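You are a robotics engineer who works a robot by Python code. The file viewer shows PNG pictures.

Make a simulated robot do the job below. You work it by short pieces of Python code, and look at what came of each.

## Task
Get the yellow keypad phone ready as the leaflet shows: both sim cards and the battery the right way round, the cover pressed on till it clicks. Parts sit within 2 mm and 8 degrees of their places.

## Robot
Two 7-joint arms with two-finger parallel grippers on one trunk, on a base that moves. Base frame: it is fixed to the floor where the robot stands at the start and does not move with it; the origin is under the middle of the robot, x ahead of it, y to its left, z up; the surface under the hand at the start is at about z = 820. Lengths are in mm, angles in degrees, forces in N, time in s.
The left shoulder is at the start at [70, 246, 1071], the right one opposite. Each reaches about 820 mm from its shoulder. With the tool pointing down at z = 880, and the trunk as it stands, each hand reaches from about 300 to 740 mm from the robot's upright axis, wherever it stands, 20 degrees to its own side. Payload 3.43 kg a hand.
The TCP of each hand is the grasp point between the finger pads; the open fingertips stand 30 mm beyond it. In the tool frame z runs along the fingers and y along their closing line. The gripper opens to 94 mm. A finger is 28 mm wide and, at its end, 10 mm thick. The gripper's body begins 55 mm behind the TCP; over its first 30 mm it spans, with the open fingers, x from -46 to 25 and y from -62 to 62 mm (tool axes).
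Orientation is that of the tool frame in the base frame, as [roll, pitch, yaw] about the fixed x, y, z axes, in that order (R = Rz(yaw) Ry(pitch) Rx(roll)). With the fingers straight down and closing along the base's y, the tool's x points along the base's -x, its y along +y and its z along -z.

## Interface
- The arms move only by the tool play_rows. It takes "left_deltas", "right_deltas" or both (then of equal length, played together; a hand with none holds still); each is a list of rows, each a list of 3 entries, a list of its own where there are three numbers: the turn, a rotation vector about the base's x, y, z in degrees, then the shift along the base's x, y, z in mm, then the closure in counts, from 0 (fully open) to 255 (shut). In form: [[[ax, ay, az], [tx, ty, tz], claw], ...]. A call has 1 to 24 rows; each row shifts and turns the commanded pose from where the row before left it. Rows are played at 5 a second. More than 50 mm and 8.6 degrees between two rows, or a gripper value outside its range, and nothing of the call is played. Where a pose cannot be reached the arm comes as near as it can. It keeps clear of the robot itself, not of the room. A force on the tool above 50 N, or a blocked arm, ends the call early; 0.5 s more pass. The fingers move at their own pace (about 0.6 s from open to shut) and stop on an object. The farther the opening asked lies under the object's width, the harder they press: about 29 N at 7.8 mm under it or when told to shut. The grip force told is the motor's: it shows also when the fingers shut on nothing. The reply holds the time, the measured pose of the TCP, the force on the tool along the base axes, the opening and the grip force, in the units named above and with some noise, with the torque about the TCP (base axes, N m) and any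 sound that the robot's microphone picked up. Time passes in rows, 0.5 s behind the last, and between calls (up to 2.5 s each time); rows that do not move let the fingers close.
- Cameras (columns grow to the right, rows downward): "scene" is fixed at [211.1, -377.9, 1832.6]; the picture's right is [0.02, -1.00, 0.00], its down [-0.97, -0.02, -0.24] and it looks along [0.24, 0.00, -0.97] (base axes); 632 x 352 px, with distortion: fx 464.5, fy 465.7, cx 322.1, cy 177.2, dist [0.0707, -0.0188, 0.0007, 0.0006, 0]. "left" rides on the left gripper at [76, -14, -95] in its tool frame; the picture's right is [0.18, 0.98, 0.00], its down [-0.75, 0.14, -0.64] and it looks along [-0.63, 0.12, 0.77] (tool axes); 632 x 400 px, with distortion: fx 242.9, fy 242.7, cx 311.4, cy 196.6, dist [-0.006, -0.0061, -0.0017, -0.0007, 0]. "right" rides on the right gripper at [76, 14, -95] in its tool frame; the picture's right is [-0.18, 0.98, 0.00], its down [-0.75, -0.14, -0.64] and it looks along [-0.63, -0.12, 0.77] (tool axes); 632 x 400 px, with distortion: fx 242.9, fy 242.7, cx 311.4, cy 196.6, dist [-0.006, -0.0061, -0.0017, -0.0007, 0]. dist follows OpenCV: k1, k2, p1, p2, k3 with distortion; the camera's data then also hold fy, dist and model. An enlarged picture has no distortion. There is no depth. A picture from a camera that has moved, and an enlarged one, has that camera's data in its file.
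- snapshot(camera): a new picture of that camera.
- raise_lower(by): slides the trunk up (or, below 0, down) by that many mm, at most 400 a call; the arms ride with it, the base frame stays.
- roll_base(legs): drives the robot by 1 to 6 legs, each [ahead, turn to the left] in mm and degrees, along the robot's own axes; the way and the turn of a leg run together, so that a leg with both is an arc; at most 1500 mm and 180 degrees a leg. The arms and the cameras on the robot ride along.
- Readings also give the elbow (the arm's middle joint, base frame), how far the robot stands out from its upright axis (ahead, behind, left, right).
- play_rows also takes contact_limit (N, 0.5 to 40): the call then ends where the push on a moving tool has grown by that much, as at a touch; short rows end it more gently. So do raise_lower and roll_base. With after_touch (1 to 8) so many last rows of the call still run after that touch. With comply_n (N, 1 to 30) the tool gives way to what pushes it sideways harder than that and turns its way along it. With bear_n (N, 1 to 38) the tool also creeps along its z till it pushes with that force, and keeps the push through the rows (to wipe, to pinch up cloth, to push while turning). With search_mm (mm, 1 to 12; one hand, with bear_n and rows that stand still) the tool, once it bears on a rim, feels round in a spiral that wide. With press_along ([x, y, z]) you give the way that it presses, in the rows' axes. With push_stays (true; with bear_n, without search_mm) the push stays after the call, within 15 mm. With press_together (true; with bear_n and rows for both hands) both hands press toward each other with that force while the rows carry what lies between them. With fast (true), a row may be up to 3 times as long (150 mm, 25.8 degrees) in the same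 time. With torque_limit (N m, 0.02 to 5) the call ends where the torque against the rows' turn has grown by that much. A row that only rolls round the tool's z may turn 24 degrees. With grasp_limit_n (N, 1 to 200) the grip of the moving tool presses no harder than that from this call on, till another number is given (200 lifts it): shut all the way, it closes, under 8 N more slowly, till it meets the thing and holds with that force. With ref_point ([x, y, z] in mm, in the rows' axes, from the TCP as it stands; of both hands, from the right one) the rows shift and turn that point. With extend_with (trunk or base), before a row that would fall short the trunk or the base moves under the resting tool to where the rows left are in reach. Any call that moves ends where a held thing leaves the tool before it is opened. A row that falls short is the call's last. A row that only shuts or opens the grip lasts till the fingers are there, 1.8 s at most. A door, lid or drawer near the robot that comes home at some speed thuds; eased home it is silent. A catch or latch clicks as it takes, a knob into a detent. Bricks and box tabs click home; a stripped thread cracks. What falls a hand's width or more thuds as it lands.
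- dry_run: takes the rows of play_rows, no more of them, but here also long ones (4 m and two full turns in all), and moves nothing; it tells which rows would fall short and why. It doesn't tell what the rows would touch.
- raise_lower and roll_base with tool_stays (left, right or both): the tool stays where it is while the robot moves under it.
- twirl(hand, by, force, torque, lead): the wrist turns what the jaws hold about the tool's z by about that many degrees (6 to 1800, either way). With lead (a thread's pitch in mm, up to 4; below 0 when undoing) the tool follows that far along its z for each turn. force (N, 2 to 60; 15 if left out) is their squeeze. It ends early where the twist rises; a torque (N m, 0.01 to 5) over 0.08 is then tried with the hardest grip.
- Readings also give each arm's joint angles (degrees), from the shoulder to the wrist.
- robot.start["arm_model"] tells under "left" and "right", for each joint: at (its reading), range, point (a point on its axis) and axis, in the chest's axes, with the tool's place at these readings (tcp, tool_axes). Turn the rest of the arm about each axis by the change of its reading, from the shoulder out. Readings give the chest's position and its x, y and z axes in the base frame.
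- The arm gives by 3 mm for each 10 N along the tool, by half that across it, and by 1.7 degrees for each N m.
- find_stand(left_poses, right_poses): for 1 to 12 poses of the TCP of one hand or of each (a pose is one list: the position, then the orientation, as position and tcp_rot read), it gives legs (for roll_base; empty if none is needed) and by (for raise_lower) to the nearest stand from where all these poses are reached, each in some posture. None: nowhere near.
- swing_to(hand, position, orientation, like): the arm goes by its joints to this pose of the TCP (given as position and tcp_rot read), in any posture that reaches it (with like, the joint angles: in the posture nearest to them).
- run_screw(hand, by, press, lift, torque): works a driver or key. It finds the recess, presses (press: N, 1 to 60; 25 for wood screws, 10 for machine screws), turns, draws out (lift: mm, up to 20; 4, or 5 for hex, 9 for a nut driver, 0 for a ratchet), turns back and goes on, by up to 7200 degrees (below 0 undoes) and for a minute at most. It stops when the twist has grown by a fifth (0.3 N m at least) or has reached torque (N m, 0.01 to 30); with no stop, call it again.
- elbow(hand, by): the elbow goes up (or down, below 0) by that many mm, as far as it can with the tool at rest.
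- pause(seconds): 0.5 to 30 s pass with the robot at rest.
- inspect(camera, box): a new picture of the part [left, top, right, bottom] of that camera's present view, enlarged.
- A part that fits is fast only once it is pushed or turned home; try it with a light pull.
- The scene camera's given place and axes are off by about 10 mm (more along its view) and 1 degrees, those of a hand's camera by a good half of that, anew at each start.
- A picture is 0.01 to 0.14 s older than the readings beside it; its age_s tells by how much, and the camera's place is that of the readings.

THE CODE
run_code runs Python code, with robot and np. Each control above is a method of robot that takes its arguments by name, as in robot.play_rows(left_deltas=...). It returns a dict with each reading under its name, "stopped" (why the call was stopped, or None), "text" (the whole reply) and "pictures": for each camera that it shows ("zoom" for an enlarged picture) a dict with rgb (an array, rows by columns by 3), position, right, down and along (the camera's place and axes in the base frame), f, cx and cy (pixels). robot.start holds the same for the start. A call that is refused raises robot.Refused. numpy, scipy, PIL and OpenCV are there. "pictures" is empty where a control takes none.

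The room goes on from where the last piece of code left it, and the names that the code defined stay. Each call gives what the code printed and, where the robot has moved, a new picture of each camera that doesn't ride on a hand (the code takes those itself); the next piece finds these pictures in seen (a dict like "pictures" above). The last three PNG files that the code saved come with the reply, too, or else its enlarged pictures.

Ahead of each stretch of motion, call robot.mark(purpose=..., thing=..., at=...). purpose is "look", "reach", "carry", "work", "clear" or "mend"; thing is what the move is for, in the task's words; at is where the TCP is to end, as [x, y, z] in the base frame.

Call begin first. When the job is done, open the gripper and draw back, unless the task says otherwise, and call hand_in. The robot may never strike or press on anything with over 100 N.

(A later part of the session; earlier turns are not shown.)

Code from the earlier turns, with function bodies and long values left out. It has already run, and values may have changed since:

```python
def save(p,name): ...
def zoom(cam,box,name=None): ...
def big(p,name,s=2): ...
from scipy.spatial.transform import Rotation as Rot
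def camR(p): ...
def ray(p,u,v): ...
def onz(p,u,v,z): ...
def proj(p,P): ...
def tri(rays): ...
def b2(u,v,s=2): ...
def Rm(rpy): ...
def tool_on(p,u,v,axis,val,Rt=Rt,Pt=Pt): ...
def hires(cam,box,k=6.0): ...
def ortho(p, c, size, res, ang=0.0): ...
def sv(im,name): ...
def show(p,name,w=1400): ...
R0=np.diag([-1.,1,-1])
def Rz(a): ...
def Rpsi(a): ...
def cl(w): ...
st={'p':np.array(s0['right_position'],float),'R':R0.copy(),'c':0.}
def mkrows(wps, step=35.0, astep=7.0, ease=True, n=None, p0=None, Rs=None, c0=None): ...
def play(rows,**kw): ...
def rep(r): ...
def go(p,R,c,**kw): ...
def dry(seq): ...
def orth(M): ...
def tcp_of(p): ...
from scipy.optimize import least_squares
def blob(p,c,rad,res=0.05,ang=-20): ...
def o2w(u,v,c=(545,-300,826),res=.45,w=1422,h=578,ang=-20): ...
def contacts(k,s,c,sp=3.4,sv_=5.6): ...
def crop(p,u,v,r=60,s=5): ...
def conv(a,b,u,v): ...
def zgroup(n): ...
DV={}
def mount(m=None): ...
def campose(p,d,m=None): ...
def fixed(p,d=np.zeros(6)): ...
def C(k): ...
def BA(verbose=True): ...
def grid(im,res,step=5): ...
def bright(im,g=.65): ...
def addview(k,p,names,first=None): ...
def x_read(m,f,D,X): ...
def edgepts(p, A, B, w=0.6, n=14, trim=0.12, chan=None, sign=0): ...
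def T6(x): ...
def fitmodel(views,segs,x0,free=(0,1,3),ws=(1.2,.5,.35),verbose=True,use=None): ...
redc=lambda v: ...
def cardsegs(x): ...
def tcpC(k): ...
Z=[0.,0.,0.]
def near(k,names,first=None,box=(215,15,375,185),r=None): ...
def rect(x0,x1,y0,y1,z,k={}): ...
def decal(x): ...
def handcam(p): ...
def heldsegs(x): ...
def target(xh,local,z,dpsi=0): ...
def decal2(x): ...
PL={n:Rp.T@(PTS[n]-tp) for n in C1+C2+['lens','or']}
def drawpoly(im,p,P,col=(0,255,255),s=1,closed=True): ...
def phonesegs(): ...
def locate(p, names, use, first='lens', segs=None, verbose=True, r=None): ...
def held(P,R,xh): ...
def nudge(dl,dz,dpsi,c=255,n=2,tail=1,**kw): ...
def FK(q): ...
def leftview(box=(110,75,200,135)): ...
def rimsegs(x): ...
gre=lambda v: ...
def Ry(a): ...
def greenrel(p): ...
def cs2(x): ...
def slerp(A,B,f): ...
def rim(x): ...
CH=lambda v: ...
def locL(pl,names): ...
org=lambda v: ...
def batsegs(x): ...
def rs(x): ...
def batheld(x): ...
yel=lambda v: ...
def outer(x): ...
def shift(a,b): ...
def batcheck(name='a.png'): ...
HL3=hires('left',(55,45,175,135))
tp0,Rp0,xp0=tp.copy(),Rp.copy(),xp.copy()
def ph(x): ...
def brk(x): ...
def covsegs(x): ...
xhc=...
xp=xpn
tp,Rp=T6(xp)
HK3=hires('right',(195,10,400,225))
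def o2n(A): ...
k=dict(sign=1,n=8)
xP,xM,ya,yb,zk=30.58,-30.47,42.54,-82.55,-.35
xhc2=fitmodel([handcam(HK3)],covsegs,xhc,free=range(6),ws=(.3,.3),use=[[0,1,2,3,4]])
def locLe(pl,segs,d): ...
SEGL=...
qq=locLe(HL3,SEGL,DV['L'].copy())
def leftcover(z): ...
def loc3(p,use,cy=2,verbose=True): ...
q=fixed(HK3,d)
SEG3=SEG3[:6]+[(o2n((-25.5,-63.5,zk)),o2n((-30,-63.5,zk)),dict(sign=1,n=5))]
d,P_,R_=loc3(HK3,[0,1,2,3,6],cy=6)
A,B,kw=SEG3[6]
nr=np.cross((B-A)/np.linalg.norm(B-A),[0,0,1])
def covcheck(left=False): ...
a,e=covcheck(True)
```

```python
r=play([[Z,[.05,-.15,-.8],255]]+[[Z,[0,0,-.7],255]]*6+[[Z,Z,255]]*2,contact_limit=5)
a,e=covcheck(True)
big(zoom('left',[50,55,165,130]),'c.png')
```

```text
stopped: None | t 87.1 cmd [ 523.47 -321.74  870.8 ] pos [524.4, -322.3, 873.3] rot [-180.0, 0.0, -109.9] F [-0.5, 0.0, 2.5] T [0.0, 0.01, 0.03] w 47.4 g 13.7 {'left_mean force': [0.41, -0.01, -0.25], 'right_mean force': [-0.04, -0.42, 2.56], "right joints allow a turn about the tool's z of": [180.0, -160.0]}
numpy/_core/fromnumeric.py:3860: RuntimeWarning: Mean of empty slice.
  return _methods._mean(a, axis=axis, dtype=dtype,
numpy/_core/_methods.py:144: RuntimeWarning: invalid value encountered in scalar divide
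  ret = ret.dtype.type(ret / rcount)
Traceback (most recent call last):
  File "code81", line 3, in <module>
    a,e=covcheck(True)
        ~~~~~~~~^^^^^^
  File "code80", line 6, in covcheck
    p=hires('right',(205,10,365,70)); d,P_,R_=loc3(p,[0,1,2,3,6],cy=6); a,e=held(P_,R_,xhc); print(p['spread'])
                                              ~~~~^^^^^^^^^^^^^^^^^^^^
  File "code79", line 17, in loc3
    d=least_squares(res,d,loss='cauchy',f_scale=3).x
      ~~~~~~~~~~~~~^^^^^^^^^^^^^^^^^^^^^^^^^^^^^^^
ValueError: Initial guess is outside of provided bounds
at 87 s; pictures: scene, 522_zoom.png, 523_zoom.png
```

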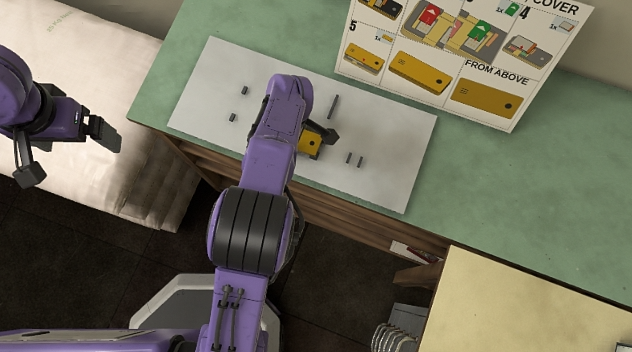

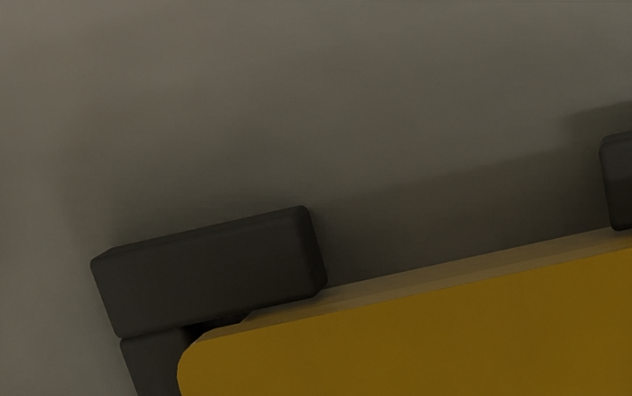

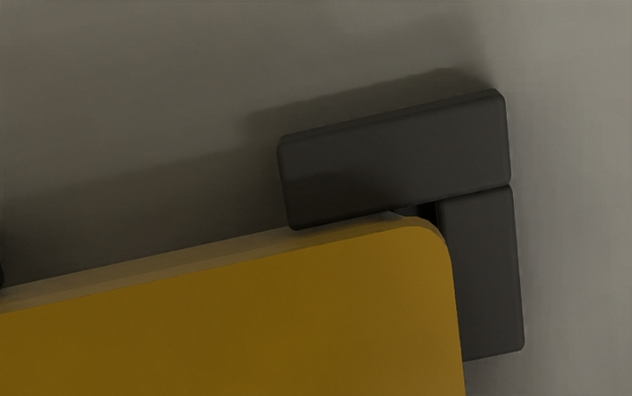

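```python
p=hires('right',(205,10,365,75)); 
try:
    d,P_,R_=loc3(p,[0,1,2,3,6],cy=2); a,e=held(P_,R_,xhc)
except Exception as ex: print(ex)
print(tcp_of(p)[0]); pl=leftcover(9.0)
big(dict(rgb=bright(pl['rgb'])),'a.png')
big(zoom('scene',[285,120,345,165]),'b.png')
```

```text
d [-0.34  1.07 -0.66  0.01  0.   -0.07] res [(0, -0.0), (1, 0.0), (2, -0.1), (3, 0.1), (6, 0.0)] TCP [ 525.19 -321.67  872.68] [-0.17 -0.08 69.96]
held in phone [ -0.32 -20.72   9.68] [-0.22 -0.05 89.96]
[ 525.53 -322.74  873.34]
L [ 5.88  1.96 -4.24  0.03 -0.26 -0.47] [-0.0, 0.0, -0.0, -0.0, -0.2]
grille by left cam [ 0.1  18.98  9.  ] 35.8275
at 87 s; pictures: a.png, b.png
```

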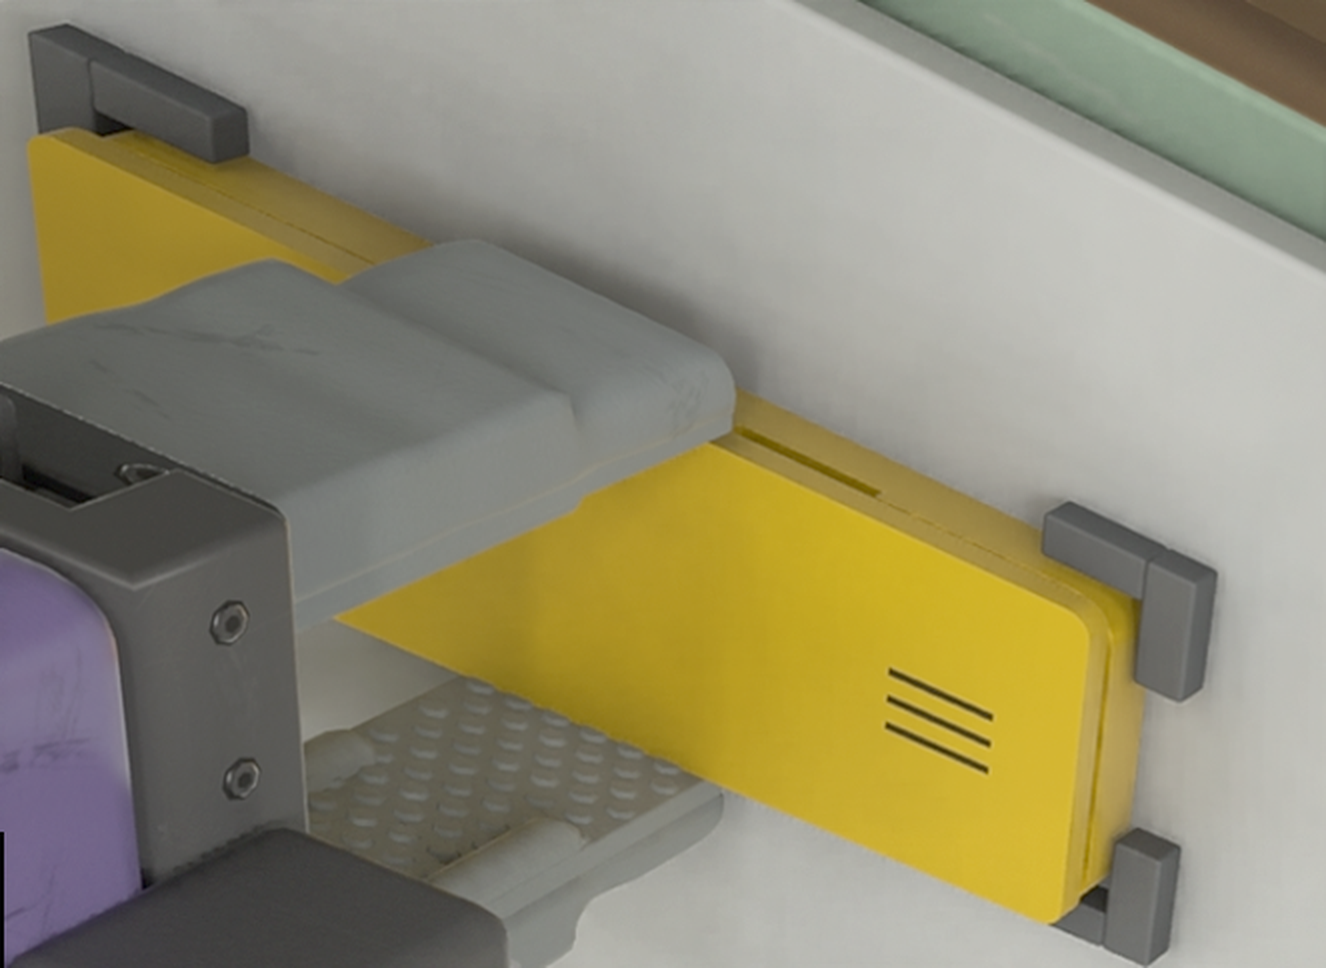

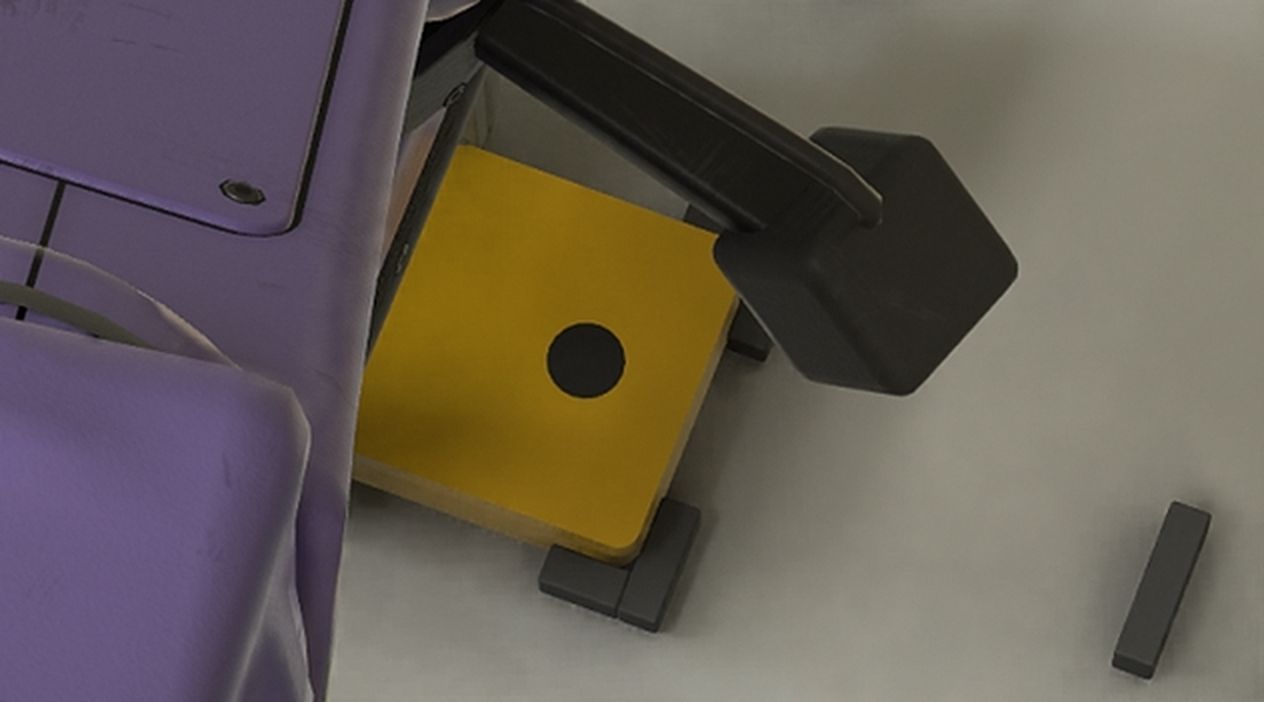

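```python
robot.mark(purpose='work',thing='cover',at=[525.2,-321.7,871.8])
r=play([[Z,Z,255]]+[[Z,[0,0,-1.],255]]*6+[[Z,Z,255]]*3,grasp_limit_n=24,contact_limit=24)
print(r['text'])
p=hires('right',(205,10,365,130))
d,P_,R_=loc3(p,[0,1,2,3,6],cy=2); x=fitmodel([handcam(p)],covsegs,xhc,free=(0,1,2,3),ws=(.8,.4,.3),use=[[0,3,4]]); a,e=held(P_,R_,x)
pl=leftcover(9.0); big(dict(rgb=bright(pl['rgb'])),'a.png')
```

```text
stopped: None | t 89.3 cmd [ 523.47 -321.74  864.8 ] pos [524.7, -321.2, 872.3] rot [-179.9, 0.0, -109.9] F [2.4, -1.8, 15.0] T [0.02, 0.18, -0.04] w 47.0 g 22.8 {'left_mean force': [-0.07, -0.03, 0.1], 'right_mean force': [1.86, -1.58, 15.41], "right joints allow a turn about the tool's z of": [180.0, -160.0], 'heard': 'snap'}
time_s: 89.3
left_position: [418.5, -4.0, 1138.1]
left_tcp_rot: [-179.9, 0.1, -179.9]
left_wrist_force: [0.4, -0.2, 0.3]
left_mean force: [-0.07, -0.03, 0.1]
left_torque: [-0.01, 0.03, -0.03]
left_width: 94.0
left_gripper_force: 0.1
left_joint angles: [158.8, 3.7, 49.6, 84.8, 12.8, -101.2, 80.4]
left_elbow: [191.0, 245.1, 1334.2]
right_position: [524.7, -321.2, 872.3]
right_tcp_rot: [-179.9, 0.0, -109.9]
right_wrist_force: [2.4, -1.8, 15.0]
right_mean force: [1.86, -1.58, 15.41]
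right_torque: [0.02, 0.18, -0.04]
right_width: 47.0
right_gripper_force: 22.8
right_joint angles: [142.0, 10.5, -3.9, 96.3, 5.7, -52.4, -60.0]
right_elbow: [267.8, -303.5, 1272.8]
right joints allow a turn about the tool's z of: [180.0, -160.0]
trunk travel left (down, up): [-651.0, 189.0]
robot x, y, heading: [-0.4, -3.7, 0.2]
stands out: [578.0, 272.0, 317.0, 416.0]
chest position: [-1.7, 0.5, 1071.0]
chest axes: [[1.0, 0.0, 0.0012], [0.0, 1.0, -0.0007], [-0.0012, 0.0007, 1.0]]
heard: snap
d [ 0.06  1.17 -0.7   0.01  0.   -0.  ] res [(0, 0.0), (1, 0.0), (2, -0.0), (3, -0.0), (6, -0.0)] TCP [ 525.41 -321.6   871.78] [-0.3  -0.09 69.92]
fit [  0.07   0.02 -25.54   0.15  -0.05   0.03  24.    56.     4.6 ] [(0, 0, -0.0, 0.05), (0, 3, -0.0, 0.05), (0, 4, -0.01, 0.05)]
held in phone [ -0.07 -20.59   8.81] [-0.35 -0.06 89.92]
L [ 6.34  1.22 -4.5   0.01 -0.24 -0.51] [0.0, 0.0, -0.1, 0.0]
grille by left cam [-0.31 19.58  9.  ] 35.4675
at 89 s; pictures: scene, a.png
```

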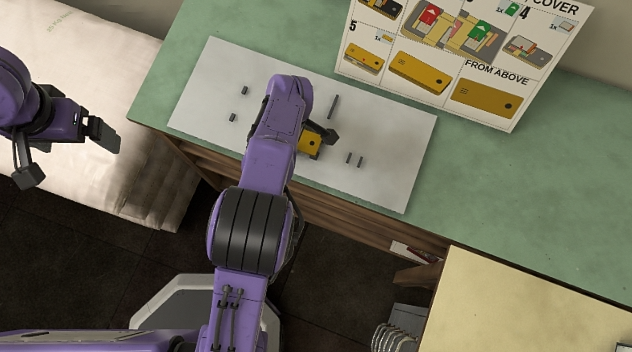

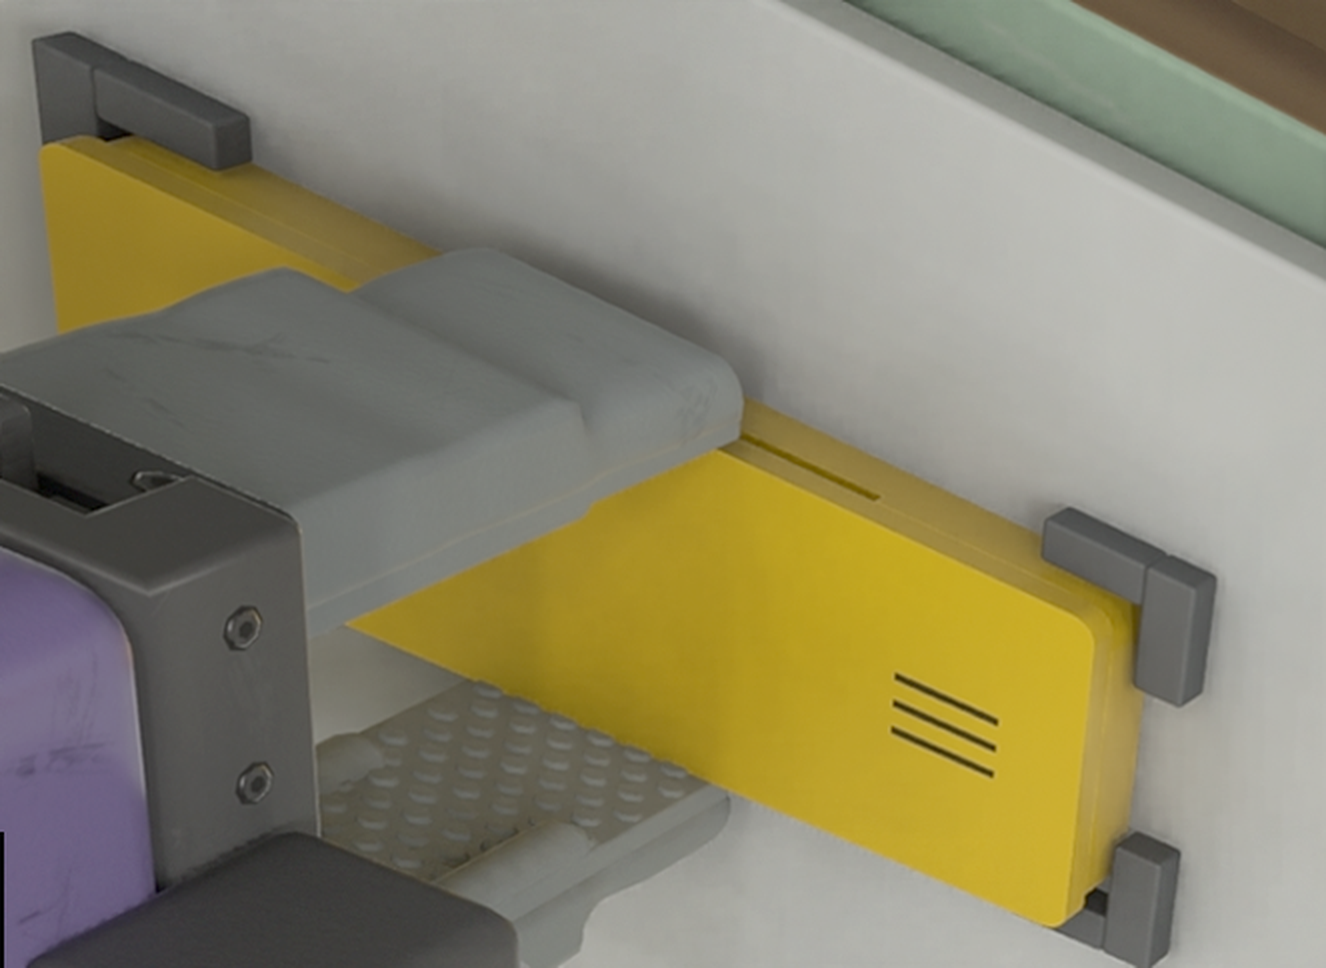

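```python
robot.mark(purpose='work',thing='cover',at=[525.4,-321.6,874])
r=play([[Z,[0,0,3.5],255],[Z,[0,0,3],255],[Z,[0,0,1.3],255],[Z,[0,0,1.2],255]]+[[Z,Z,255]]*3)
p=hires('right',(205,10,365,130))
try:
    d,P_,R_=loc3(p,[0,1,2,3,6],cy=6); a,e=held(P_,R_,xhc)
except Exception as ex: print(ex)
pl=hires('left',(50,50,155,128)); big(dict(rgb=bright(pl['rgb'])),'a.png')
```

```text
stopped: None | t 90.8 cmd [ 523.47 -321.74  873.8 ] pos [524.3, -322.5, 873.9] rot [-179.9, 0.2, -109.9] F [2.1, 0.3, -2.2] T [0.01, -0.14, -0.04] w 47.0 g 21.6 {'left_mean force': [0.05, 0.05, -0.14], 'right_mean force': [2.29, 0.07, -1.84], "right joints allow a turn about the tool's z of": [180.0, -160.0]}
d [-0.86  0.37  0.43 -0.    0.02  0.02] res [(0, 0.0), (1, 0.1), (2, 0.0), (3, -0.0), (6, -0.1)] TCP [ 525.31 -321.75  872.91] [-0.36 -0.21 69.92]
held in phone [ -0.09 -20.69   9.92] [-0.41 -0.18 89.92]
at 91 s; pictures: scene, a.png
```

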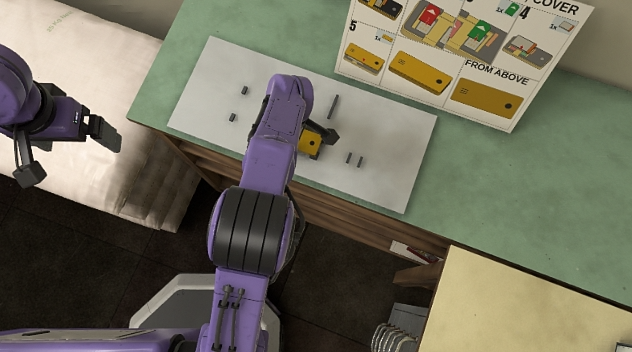

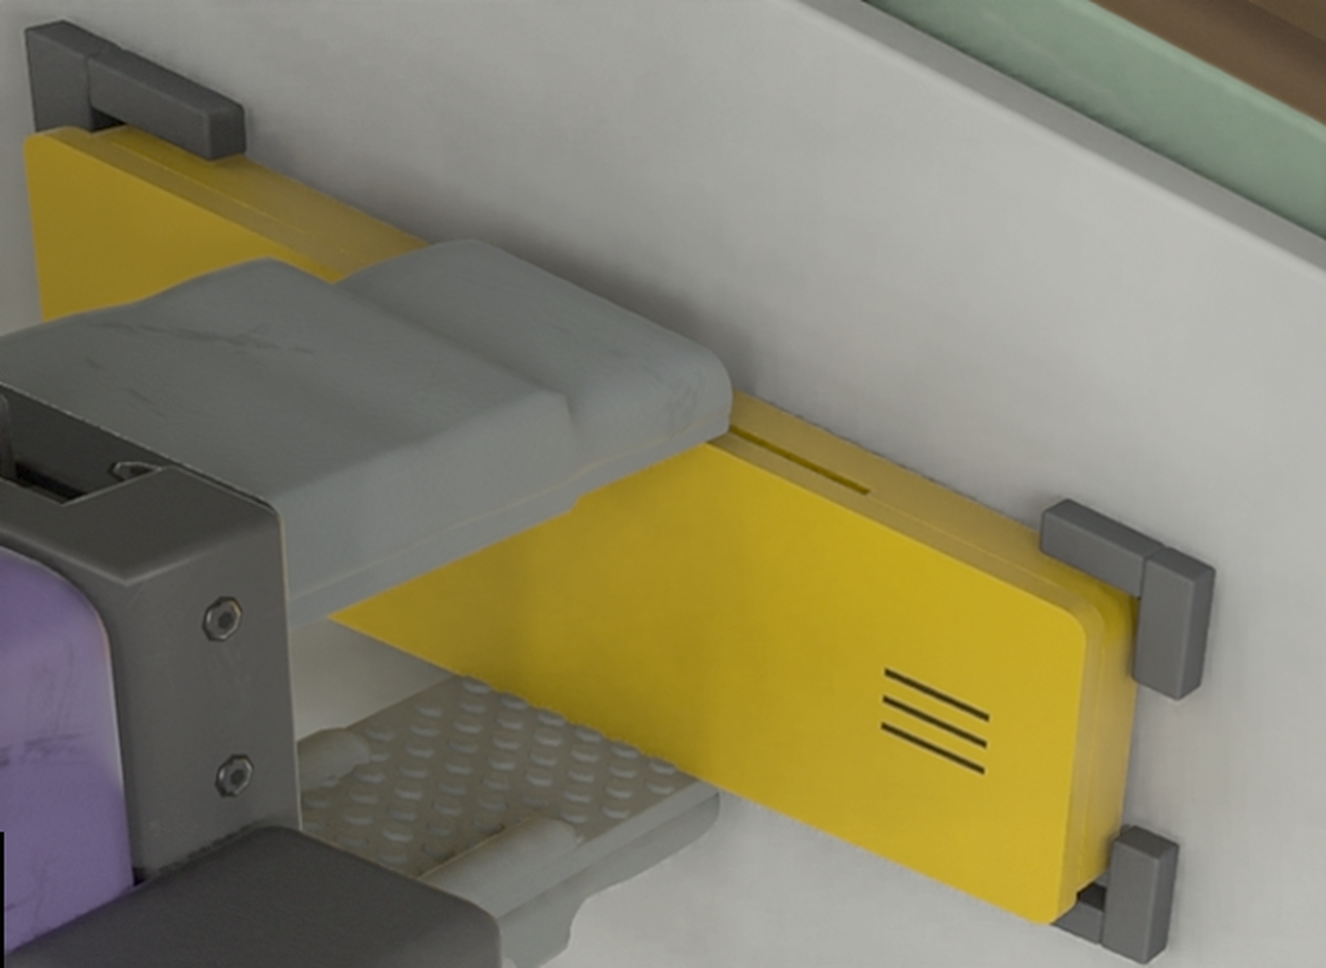

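```python
Pe=np.array([455.,-440,1010])
robot.mark(purpose='clear',thing='cover',at=Pe.tolist())
c=cl(70)
r=play([[Z,[.4,0,-1.5],255],[Z,[0,0,-1.1],255],[Z,Z,255],[Z,Z,c]])
assert r['right_width']>60
r=play(mkrows([(st['p']+[0,0,40],st['R'],cl(85)),(Pe,Rpsi(55),0)],step=32))
pS=hires('scene',(250,105,350,160)); big(pS,'a.png')
pl=hires('left',(50,50,155,128)); big(dict(rgb=bright(pl['rgb'])),'b.png')
q=fixed(pS,DV['S']); ql=locLe(pl,SEGL,DV['L'].copy())
for y in (-60.5,19.5):
    X,e=tri([ray(v,*blob(v,tp+Rp@[0,y,8.8],9)[0]) for v in (q,ql)]); print(Rp.T@(X-tp),e)
```

```text
stopped: None | t 91.9 cmd [ 523.87 -321.74  871.2 ] pos [524.5, -322.6, 873.4] rot [-180.0, 0.1, -109.9] F [0.6, -1.1, -0.2] T [0.0, 0.01, -0.03] w 69.9 g 0.1 {'left_mean force': [0.05, 0.32, -0.09], 'right_mean force': [-0.34, 0.2, -0.39], "right joints allow a turn about the tool's z of": [180.0, -160.0]}
stopped: None | t 94.4 cmd [ 455. -440. 1010.] pos [455.8, -440.3, 1011.1] rot [-180.0, 0.3, -124.9] F [0.1, -1.2, 0.1] T [0.01, -0.01, -0.02] w 94.2 g 0.0 {"right joints allow a turn about the tool's z of": [230.0, -130.0]}
L [ 6.12  1.62 -4.81  0.01 -0.2  -0.43] [-0.0, 0.0, 0.0, 0.0]
[  0.17 -60.72   8.58] [0.08, 0.08]
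[ 0.18 19.38  8.51] [0.08, 0.08]
at 94 s; pictures: scene, a.png, b.png
```

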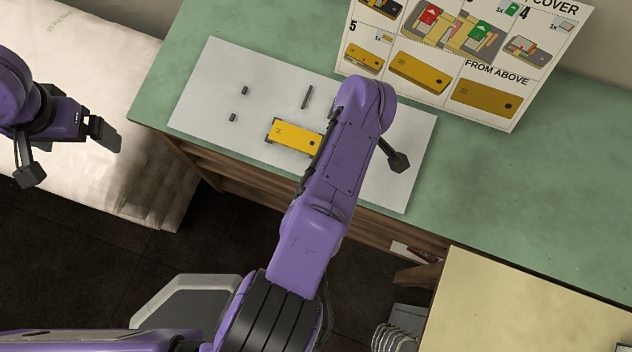

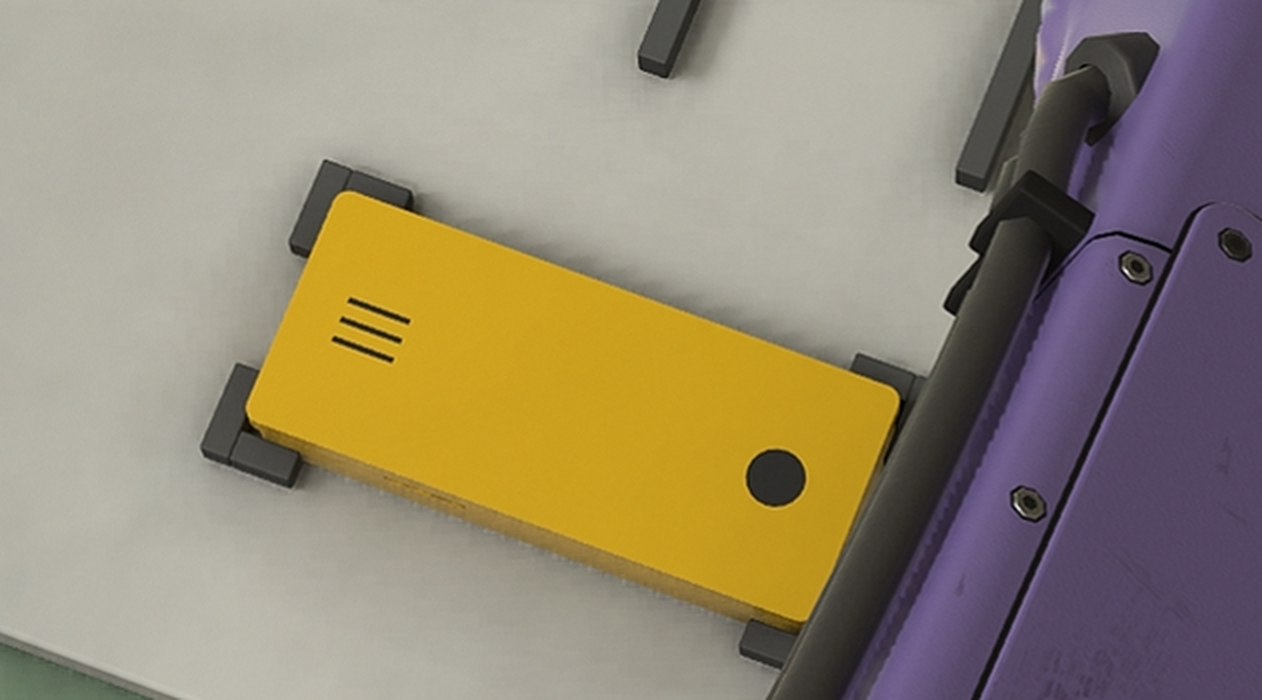

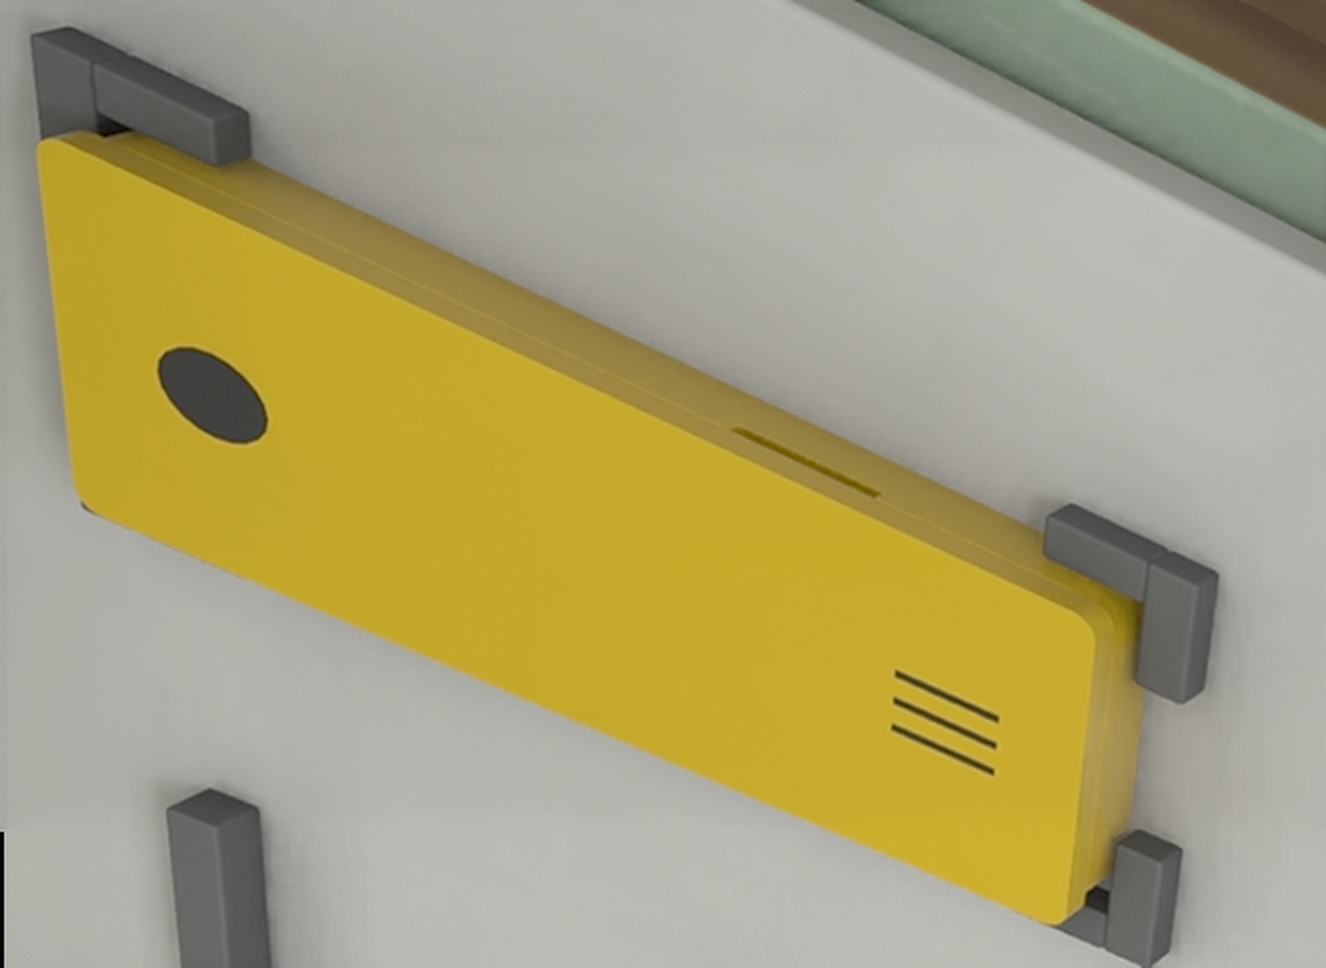

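Request:
hand_in()

```text
Handed in.
```

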